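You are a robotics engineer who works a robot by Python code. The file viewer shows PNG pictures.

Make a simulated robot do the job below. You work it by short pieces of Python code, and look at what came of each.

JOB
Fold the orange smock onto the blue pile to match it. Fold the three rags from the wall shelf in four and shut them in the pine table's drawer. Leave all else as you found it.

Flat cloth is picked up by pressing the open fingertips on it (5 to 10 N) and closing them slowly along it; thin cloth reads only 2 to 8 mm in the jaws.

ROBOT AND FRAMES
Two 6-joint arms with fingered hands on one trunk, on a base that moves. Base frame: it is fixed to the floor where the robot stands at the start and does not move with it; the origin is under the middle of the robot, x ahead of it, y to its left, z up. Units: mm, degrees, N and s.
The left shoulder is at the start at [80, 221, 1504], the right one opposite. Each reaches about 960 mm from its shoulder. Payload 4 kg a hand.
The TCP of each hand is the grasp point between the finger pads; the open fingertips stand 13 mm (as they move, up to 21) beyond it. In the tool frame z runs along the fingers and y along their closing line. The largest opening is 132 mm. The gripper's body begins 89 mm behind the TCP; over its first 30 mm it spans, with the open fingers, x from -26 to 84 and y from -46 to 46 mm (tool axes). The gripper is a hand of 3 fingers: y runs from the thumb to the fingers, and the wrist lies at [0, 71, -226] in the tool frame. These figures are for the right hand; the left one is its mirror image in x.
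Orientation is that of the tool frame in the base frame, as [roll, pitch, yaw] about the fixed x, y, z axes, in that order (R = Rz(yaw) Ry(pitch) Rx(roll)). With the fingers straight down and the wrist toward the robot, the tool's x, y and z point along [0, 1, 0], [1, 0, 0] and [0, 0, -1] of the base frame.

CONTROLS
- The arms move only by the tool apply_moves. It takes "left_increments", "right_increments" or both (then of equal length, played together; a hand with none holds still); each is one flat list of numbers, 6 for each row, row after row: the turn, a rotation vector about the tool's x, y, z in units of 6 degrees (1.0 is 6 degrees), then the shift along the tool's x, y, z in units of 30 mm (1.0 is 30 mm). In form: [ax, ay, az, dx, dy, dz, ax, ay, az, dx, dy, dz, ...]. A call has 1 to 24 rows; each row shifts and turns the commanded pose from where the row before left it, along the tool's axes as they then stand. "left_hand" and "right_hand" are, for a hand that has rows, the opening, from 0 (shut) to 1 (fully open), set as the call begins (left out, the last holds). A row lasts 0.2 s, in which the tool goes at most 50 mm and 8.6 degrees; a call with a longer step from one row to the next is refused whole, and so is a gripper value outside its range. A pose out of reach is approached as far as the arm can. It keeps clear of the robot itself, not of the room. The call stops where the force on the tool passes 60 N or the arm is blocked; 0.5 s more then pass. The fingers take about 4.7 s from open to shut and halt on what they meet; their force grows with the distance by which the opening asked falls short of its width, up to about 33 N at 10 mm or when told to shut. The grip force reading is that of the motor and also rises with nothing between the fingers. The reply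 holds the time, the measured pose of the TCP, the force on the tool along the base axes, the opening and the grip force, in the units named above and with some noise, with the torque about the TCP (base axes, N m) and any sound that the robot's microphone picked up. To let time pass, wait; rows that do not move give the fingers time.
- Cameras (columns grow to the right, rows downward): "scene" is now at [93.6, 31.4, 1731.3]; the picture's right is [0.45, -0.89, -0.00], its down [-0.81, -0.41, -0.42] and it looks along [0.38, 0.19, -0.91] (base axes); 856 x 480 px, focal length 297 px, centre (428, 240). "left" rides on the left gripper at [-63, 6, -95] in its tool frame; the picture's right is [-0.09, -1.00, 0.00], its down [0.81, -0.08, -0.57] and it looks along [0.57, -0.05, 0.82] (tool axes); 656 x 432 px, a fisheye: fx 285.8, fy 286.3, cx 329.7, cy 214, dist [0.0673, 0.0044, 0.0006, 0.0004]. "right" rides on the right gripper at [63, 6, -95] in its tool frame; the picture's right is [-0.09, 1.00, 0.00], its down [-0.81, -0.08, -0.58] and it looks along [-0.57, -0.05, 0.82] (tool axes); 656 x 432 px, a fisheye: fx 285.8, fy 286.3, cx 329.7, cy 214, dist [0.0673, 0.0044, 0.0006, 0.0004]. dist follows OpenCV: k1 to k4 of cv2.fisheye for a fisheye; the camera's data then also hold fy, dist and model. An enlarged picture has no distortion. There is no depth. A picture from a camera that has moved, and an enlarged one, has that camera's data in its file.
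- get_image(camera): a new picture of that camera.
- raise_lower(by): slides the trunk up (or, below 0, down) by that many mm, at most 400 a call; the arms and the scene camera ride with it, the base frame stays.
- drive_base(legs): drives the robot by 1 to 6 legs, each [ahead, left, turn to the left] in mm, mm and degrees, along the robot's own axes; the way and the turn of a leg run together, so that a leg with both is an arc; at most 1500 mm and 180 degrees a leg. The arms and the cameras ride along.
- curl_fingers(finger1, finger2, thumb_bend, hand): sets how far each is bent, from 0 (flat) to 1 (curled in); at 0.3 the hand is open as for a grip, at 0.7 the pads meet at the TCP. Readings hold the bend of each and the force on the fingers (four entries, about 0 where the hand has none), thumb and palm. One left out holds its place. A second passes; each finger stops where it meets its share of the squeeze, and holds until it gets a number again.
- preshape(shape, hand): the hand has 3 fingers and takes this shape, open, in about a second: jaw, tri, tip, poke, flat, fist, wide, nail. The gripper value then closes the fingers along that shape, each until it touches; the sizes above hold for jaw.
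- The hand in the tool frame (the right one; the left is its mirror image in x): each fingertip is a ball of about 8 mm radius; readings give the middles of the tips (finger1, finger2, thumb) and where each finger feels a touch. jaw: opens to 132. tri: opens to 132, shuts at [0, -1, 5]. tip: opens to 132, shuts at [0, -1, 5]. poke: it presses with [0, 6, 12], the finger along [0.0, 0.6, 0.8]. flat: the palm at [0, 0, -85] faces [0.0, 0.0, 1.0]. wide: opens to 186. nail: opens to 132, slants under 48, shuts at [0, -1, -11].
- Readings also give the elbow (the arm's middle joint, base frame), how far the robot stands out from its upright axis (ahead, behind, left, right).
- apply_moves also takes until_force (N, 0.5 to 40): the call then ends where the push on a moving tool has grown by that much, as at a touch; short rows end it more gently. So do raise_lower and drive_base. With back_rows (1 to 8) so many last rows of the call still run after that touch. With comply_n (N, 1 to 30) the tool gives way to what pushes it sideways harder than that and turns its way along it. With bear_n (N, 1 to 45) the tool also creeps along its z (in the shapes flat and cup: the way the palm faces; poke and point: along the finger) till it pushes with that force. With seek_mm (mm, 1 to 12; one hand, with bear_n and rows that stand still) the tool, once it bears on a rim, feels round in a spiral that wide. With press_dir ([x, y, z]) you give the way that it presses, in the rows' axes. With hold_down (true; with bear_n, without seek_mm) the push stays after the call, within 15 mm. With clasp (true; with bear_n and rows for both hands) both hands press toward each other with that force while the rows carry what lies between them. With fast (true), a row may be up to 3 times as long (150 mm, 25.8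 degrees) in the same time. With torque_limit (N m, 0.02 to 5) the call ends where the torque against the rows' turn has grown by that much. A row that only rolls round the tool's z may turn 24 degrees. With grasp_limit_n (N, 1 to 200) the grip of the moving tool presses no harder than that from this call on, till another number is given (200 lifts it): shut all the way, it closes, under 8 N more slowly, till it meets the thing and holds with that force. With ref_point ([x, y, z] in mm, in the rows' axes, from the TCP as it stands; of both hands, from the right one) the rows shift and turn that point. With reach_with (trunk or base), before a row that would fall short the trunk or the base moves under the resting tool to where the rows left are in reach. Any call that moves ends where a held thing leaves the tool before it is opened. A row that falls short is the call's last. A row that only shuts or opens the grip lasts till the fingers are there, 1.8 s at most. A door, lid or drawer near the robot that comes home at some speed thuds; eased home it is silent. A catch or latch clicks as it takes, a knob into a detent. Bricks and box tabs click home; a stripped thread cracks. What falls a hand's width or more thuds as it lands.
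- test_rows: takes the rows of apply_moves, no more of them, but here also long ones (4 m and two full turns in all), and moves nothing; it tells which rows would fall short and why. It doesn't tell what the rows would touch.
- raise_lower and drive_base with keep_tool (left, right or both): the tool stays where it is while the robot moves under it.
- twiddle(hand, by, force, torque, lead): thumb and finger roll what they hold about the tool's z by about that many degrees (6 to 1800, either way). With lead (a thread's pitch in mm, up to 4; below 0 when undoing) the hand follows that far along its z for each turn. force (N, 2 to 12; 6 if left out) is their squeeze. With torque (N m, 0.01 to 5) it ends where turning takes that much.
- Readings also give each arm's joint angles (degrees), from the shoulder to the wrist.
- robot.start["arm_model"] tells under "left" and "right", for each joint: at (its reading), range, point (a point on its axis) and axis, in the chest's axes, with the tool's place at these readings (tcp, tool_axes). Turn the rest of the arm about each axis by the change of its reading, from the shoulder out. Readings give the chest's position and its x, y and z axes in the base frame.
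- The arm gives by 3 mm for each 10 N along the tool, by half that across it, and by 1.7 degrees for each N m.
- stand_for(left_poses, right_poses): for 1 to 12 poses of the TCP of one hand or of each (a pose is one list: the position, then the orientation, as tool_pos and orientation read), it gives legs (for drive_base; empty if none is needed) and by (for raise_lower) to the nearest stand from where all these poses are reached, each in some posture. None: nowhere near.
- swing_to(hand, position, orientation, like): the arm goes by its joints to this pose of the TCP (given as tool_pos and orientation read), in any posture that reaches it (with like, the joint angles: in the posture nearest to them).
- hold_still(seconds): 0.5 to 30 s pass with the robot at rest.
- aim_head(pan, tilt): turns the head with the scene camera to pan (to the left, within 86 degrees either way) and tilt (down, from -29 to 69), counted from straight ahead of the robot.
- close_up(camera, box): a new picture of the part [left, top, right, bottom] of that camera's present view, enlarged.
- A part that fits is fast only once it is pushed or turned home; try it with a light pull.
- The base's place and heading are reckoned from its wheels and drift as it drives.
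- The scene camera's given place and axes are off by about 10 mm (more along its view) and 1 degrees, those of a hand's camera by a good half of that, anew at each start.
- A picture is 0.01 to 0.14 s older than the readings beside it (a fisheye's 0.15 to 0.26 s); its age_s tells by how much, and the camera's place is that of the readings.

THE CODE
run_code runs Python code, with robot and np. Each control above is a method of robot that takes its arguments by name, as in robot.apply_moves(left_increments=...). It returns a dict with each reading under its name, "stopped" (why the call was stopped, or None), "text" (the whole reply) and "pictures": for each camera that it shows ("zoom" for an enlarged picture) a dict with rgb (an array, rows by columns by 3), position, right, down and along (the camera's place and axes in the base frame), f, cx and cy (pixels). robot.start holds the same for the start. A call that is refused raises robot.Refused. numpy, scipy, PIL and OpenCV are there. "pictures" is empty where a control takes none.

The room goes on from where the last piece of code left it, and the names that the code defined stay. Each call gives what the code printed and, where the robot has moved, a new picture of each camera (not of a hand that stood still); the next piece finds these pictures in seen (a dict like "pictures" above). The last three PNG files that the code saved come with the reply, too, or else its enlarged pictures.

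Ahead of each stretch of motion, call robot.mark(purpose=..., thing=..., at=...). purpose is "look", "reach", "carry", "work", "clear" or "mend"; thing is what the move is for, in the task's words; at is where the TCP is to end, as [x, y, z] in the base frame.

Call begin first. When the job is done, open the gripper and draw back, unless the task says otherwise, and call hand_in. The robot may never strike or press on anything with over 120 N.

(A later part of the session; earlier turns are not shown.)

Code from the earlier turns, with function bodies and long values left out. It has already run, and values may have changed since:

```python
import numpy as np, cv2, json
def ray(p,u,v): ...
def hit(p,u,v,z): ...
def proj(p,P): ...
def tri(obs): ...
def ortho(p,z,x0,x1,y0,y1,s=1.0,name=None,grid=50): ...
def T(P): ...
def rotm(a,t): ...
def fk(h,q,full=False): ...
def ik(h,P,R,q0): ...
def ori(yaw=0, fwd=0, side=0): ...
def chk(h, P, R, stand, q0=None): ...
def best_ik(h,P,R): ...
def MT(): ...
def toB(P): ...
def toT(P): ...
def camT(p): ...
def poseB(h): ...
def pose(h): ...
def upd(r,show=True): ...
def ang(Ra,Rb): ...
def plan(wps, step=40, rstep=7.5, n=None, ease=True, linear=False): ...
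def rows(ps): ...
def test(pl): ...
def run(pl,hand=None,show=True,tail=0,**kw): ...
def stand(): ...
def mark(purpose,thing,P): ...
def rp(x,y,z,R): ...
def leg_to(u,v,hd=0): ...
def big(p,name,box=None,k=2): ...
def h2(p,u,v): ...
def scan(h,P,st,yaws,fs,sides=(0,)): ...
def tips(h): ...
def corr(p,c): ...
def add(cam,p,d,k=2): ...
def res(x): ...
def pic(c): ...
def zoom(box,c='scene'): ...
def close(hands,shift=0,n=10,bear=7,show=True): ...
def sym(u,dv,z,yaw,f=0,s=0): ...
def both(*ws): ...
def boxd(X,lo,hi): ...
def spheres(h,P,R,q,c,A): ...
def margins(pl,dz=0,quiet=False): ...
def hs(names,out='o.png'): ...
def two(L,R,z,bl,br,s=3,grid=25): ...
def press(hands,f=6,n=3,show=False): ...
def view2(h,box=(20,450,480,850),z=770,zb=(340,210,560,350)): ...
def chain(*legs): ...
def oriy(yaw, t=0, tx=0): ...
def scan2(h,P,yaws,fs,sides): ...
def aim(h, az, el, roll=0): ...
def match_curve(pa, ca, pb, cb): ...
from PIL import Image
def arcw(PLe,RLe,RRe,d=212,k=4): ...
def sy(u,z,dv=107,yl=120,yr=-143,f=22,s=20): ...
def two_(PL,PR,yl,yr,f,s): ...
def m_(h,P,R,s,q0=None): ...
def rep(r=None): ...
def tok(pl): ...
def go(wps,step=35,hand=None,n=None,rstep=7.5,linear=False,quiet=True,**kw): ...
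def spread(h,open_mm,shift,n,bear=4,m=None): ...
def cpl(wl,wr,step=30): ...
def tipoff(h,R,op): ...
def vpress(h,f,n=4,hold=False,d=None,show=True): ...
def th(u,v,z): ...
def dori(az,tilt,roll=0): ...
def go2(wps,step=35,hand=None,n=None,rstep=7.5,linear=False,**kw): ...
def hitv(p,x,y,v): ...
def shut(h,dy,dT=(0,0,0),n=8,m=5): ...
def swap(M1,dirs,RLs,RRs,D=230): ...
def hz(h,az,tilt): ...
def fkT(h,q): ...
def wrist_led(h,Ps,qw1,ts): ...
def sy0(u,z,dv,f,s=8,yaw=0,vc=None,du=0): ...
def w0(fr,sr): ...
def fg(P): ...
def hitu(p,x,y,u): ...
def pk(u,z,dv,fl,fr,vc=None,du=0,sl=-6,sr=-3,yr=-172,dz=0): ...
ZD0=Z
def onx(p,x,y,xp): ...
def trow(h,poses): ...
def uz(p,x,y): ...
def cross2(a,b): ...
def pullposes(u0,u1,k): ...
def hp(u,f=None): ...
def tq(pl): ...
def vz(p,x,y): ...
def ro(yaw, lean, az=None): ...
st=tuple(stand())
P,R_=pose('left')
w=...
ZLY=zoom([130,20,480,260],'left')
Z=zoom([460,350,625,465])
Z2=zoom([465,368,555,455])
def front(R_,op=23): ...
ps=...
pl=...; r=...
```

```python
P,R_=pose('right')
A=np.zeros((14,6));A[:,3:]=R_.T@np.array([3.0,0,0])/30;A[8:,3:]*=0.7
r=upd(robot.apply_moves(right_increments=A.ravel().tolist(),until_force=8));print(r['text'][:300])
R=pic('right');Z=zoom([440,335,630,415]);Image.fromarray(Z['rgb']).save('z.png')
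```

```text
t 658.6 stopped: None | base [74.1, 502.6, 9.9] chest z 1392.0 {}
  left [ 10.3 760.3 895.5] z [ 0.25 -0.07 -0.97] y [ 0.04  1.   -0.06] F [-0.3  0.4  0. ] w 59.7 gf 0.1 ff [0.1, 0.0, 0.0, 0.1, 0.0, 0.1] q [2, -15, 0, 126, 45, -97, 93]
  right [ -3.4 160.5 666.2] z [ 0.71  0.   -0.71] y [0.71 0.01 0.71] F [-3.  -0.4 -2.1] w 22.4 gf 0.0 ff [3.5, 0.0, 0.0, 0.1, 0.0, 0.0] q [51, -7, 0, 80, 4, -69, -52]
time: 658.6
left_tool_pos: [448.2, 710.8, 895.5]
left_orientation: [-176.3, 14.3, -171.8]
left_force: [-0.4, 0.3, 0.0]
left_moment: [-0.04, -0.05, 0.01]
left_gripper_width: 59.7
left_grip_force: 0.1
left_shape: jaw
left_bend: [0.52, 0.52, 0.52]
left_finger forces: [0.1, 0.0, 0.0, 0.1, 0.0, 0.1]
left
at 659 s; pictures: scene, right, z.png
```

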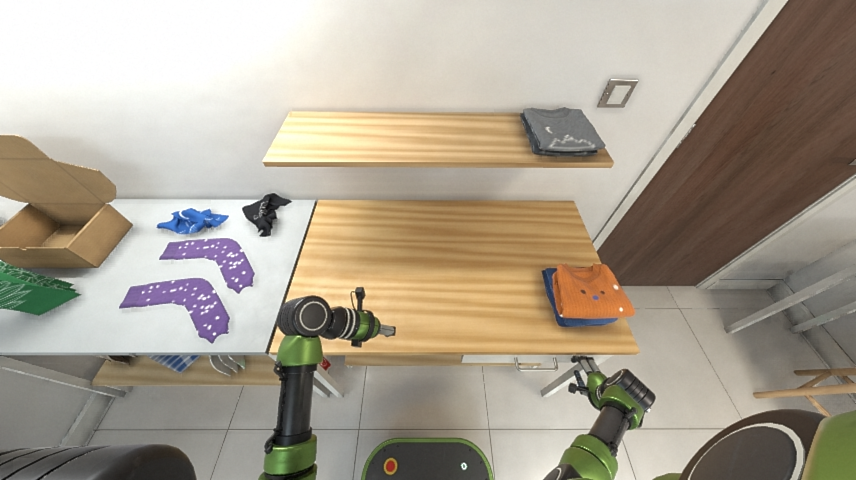

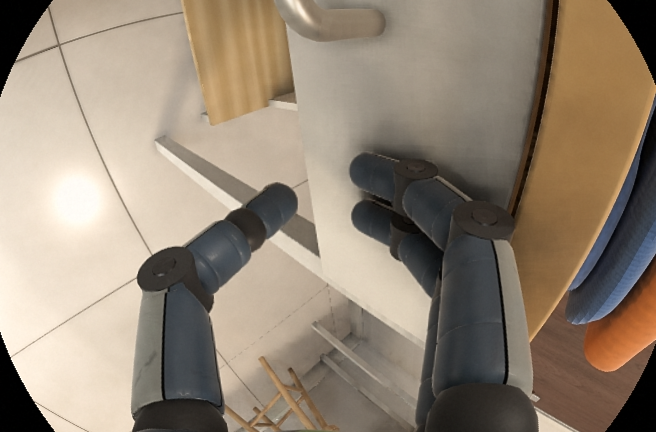

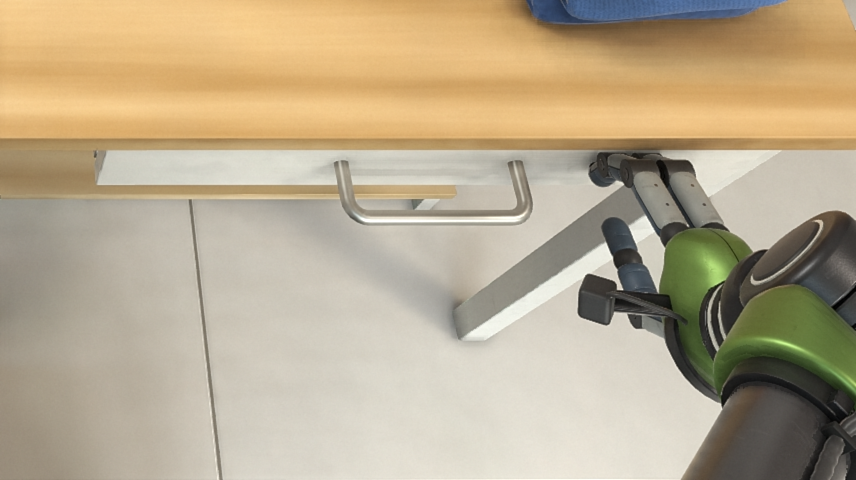

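```python
print('before',hit(ZD0,460,193,677).round(1),hit(ZD0,300,153,630).round(1),hit(ZD0,300,114,737).round(1))
print('now',hit(Z,430,217,677).round(1),hit(Z,280,185,630).round(1),hit(Z,280,150,737).round(1))
print(hit(R,380,23,678))
print([l for l in r['text'].split('\n') if 'sound' in l or 'touch' in l or 'right_finger' in l])
```

```text
before [-18.  322.5 677. ] [ 16.3 400.  630. ] [  7.  420.3 737. ]
now [-17.4 295.7 677. ] [ 15.9 381.7 630. ] [  7.2 403.8 737. ]
[ 19.77160199 228.72271396 678.        ]
['right_finger forces: [3.5, 0.0, 0.0, 0.1, 0.0, 0.0]', 'right_fingertips: [[11.9, 19.2, 5.6], [-11.9, 19.7, 5.2], [0.5, -20.5, 4.7]]', 'right_touch: [[12.3, 40.5, -4.0], -, -]']
at 659 s; pictures: none, as the robot has not moved
```

```python
P,R_=pose('right')
A=np.zeros((4,6));A[:,3:]=R_.T@np.array([1.3,0,0])/30
r=upd(robot.apply_moves(right_increments=A.ravel().tolist(),until_force=5))
P,R_=pose('right')
if r['stopped'] or r['right_force'][0]<-6:
    mark('clear','drawer',(-130,150,760))
    w=[(P+[-30,0,4],R_),((-85,155,705),ori(0,45,0)),((-130,150,760),ori(0,44,0))]
    pl=plan({'right':w},step=26);assert margins(pl) and tok(pl)
    r=run({'right':pl['right'][:3]});r=run({'right':[pose('right')]+pl['right'][3:]},hand=60/132)
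    Z=zoom([440,335,630,415]);Image.fromarray(Z['rgb']).save('z.png')
```

```text
t 660.0 stopped: stopped in row 4 (right hand): the force on the tool changed by as much as was asked; the commanded pose now lies on the row's line, as far along as the tool got | base [74.1, 502.6, 9.9] chest z 1391.9 {}
  left [ 10.1 760.3 895.6] z [ 0.25 -0.07 -0.97] y [ 0.04  1.   -0.06] F [-0.2  0.5  0.1] w 59.7 gf 0.1 ff [0.0, 0.1, 0.0, 0.0, 0.0, 0.0] q [2, -15, 0, 126, 45, -97, 93]
  right [ -2.6 160.6 666.5] z [ 0.71  0.   -0.7 ] y [0.7  0.   0.71] F [-5.5 -1.4 -3.4] w 22.0 gf 0.1 ff [3.9, 1.9, 0.1, 0.1, 0.0, 0.1] q [51, -7, 0, 80, 4, -69, -52]
right margins [45, 45, 43, 41, 38, 35, 32, 30, 28] end q [73, -19, 106, 4, -86, -73] shelf 490 table -18 dq 4
arm-arm 236
t 660.9 stopped: None | base [74.2, 502.6, 9.9] chest z 1392.0 {}
  left [ 10.5 760.3 895.4] z [ 0.25 -0.07 -0.97] y [ 0.04  1.   -0.06] F [-0.2 -0.1  0.2] w 59.7 gf 0.1 ff [0.1, 0.1, 0.0, 0.0, 0.0, 0.0] q [2, -15, 0, 126, 45, -97, 93]
  right [-28.  160.6 669.6] z [ 0.71  0.   -0.71] y [0.71 0.   0.71] F [ 1.4 -1.  -3.3] w 23.2 gf 0.0 ff [0.0, 0.0, 0.0, 0.0, 0.1, 0.0] q [55, -10, 0, 83, 4, -70, -56]
t 662.9 stopped: None | base [74.2, 502.6, 9.9] chest z 1392.0 {}
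  left [ 10.4 760.4 895.5] z [ 0.25 -0.07 -0.97] y [ 0.04  1.   -0.06] F [0.  0.  0.2] w 59.7 gf 0.0 ff [0.2, 0.0, 0.1, 0.0, 0.0, 0.0] q [2, -15, 0, 126, 45, -97, 93]
  right [-130.7  151.2  760.1] z [ 0.69  0.   -0.72] y [ 0.72 -0.    0.69] F [ 0.5 -1.3 -3. ] w 59.7 gf 0.2 ff [0.0, 0.0, 0.0, 0.1, 0.0, 0.1] q [74, -19, 0, 106, 4, -86, -73]
at 663 s; pictures: scene, right, z.png
```

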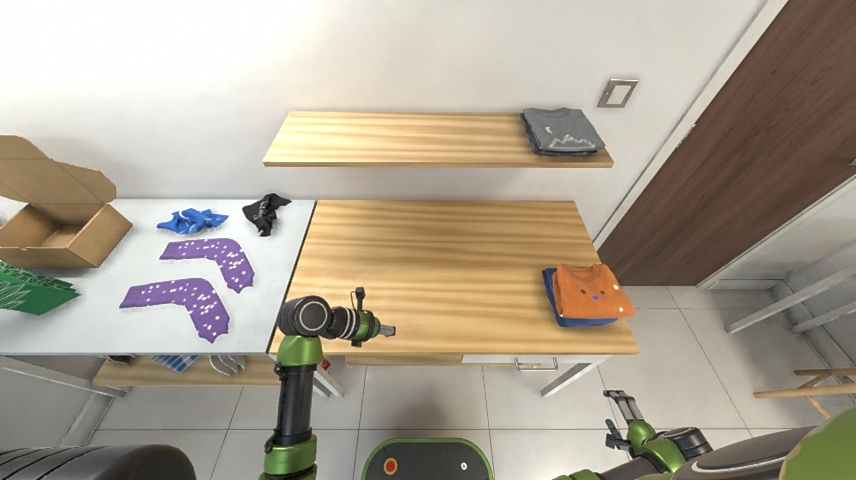

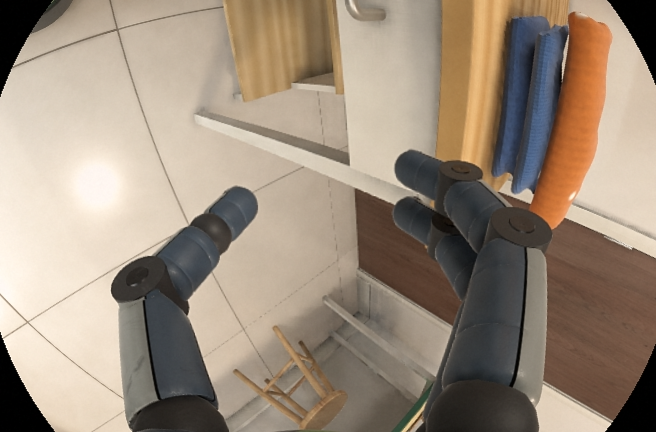

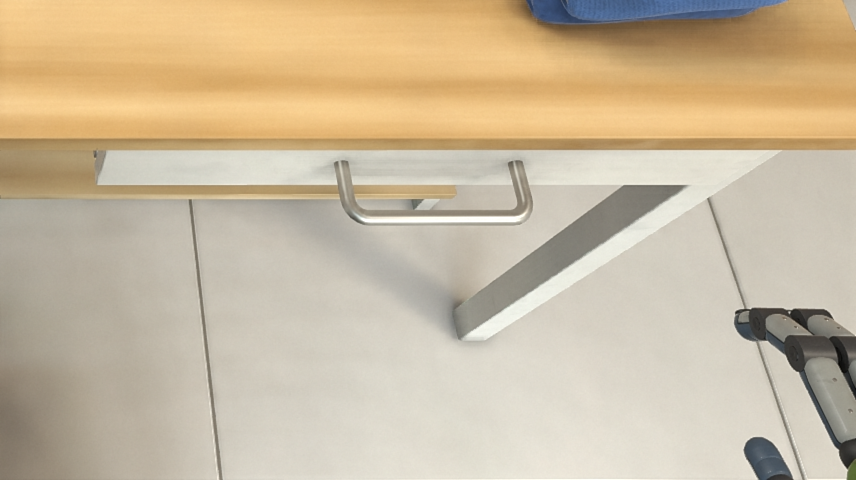

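```python
Z=zoom([520,245,660,345]);Image.fromarray(Z['rgb']).save('z.png')
ZR=zoom([430,0,656,260],'right');Image.fromarray(ZR['rgb']).save('zr.png')
Image.fromarray(robot.start['pictures']['scene']['rgb']).save('start.png')
```

```text
at 663 s; pictures: z.png, zr.png, start.png
```

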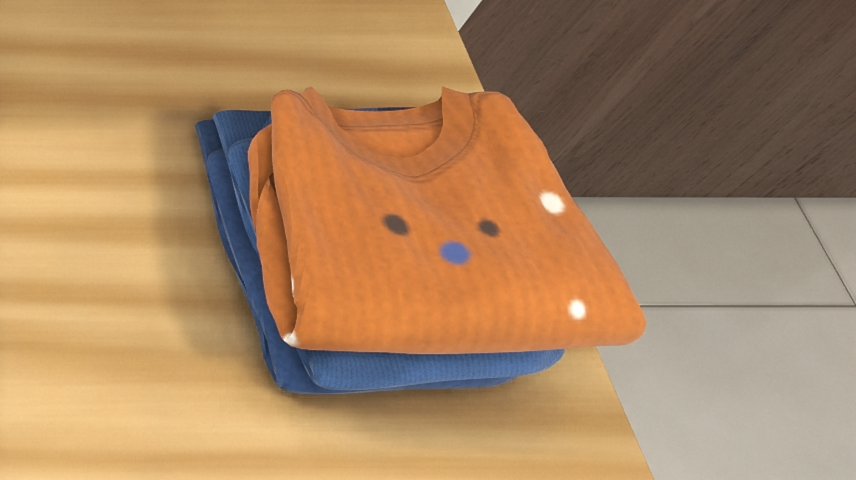

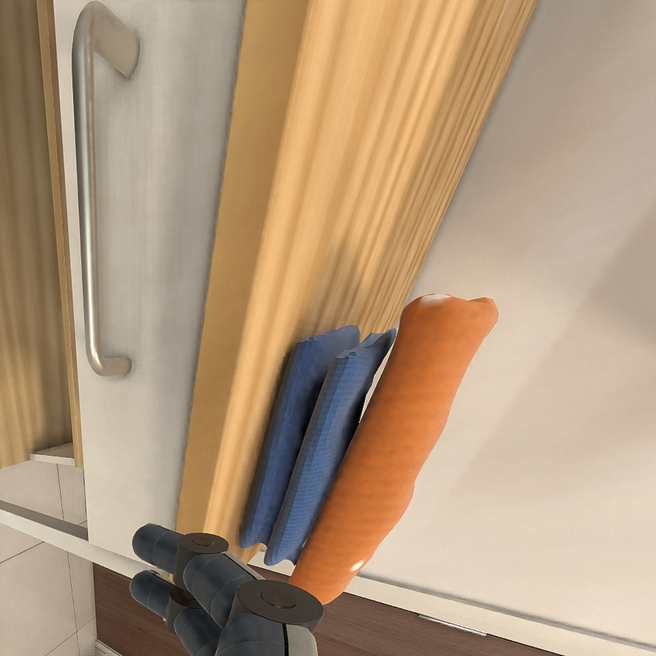

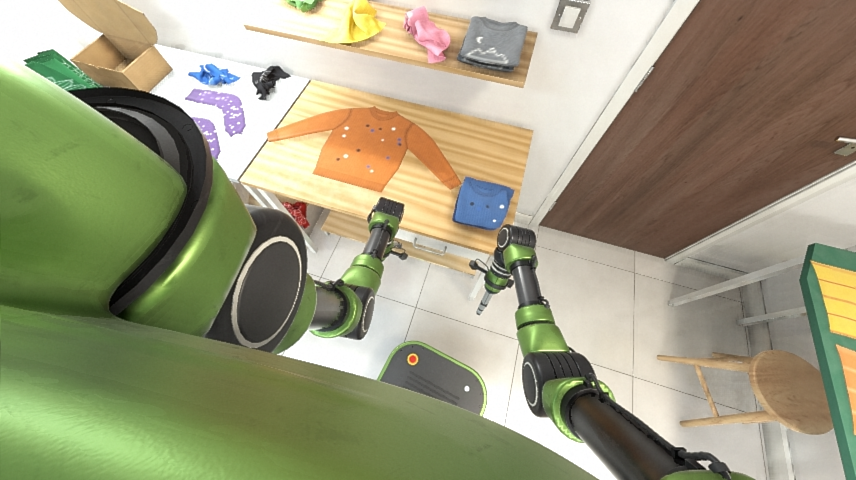

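Request:
hand_in()

```text
Handed in.
```

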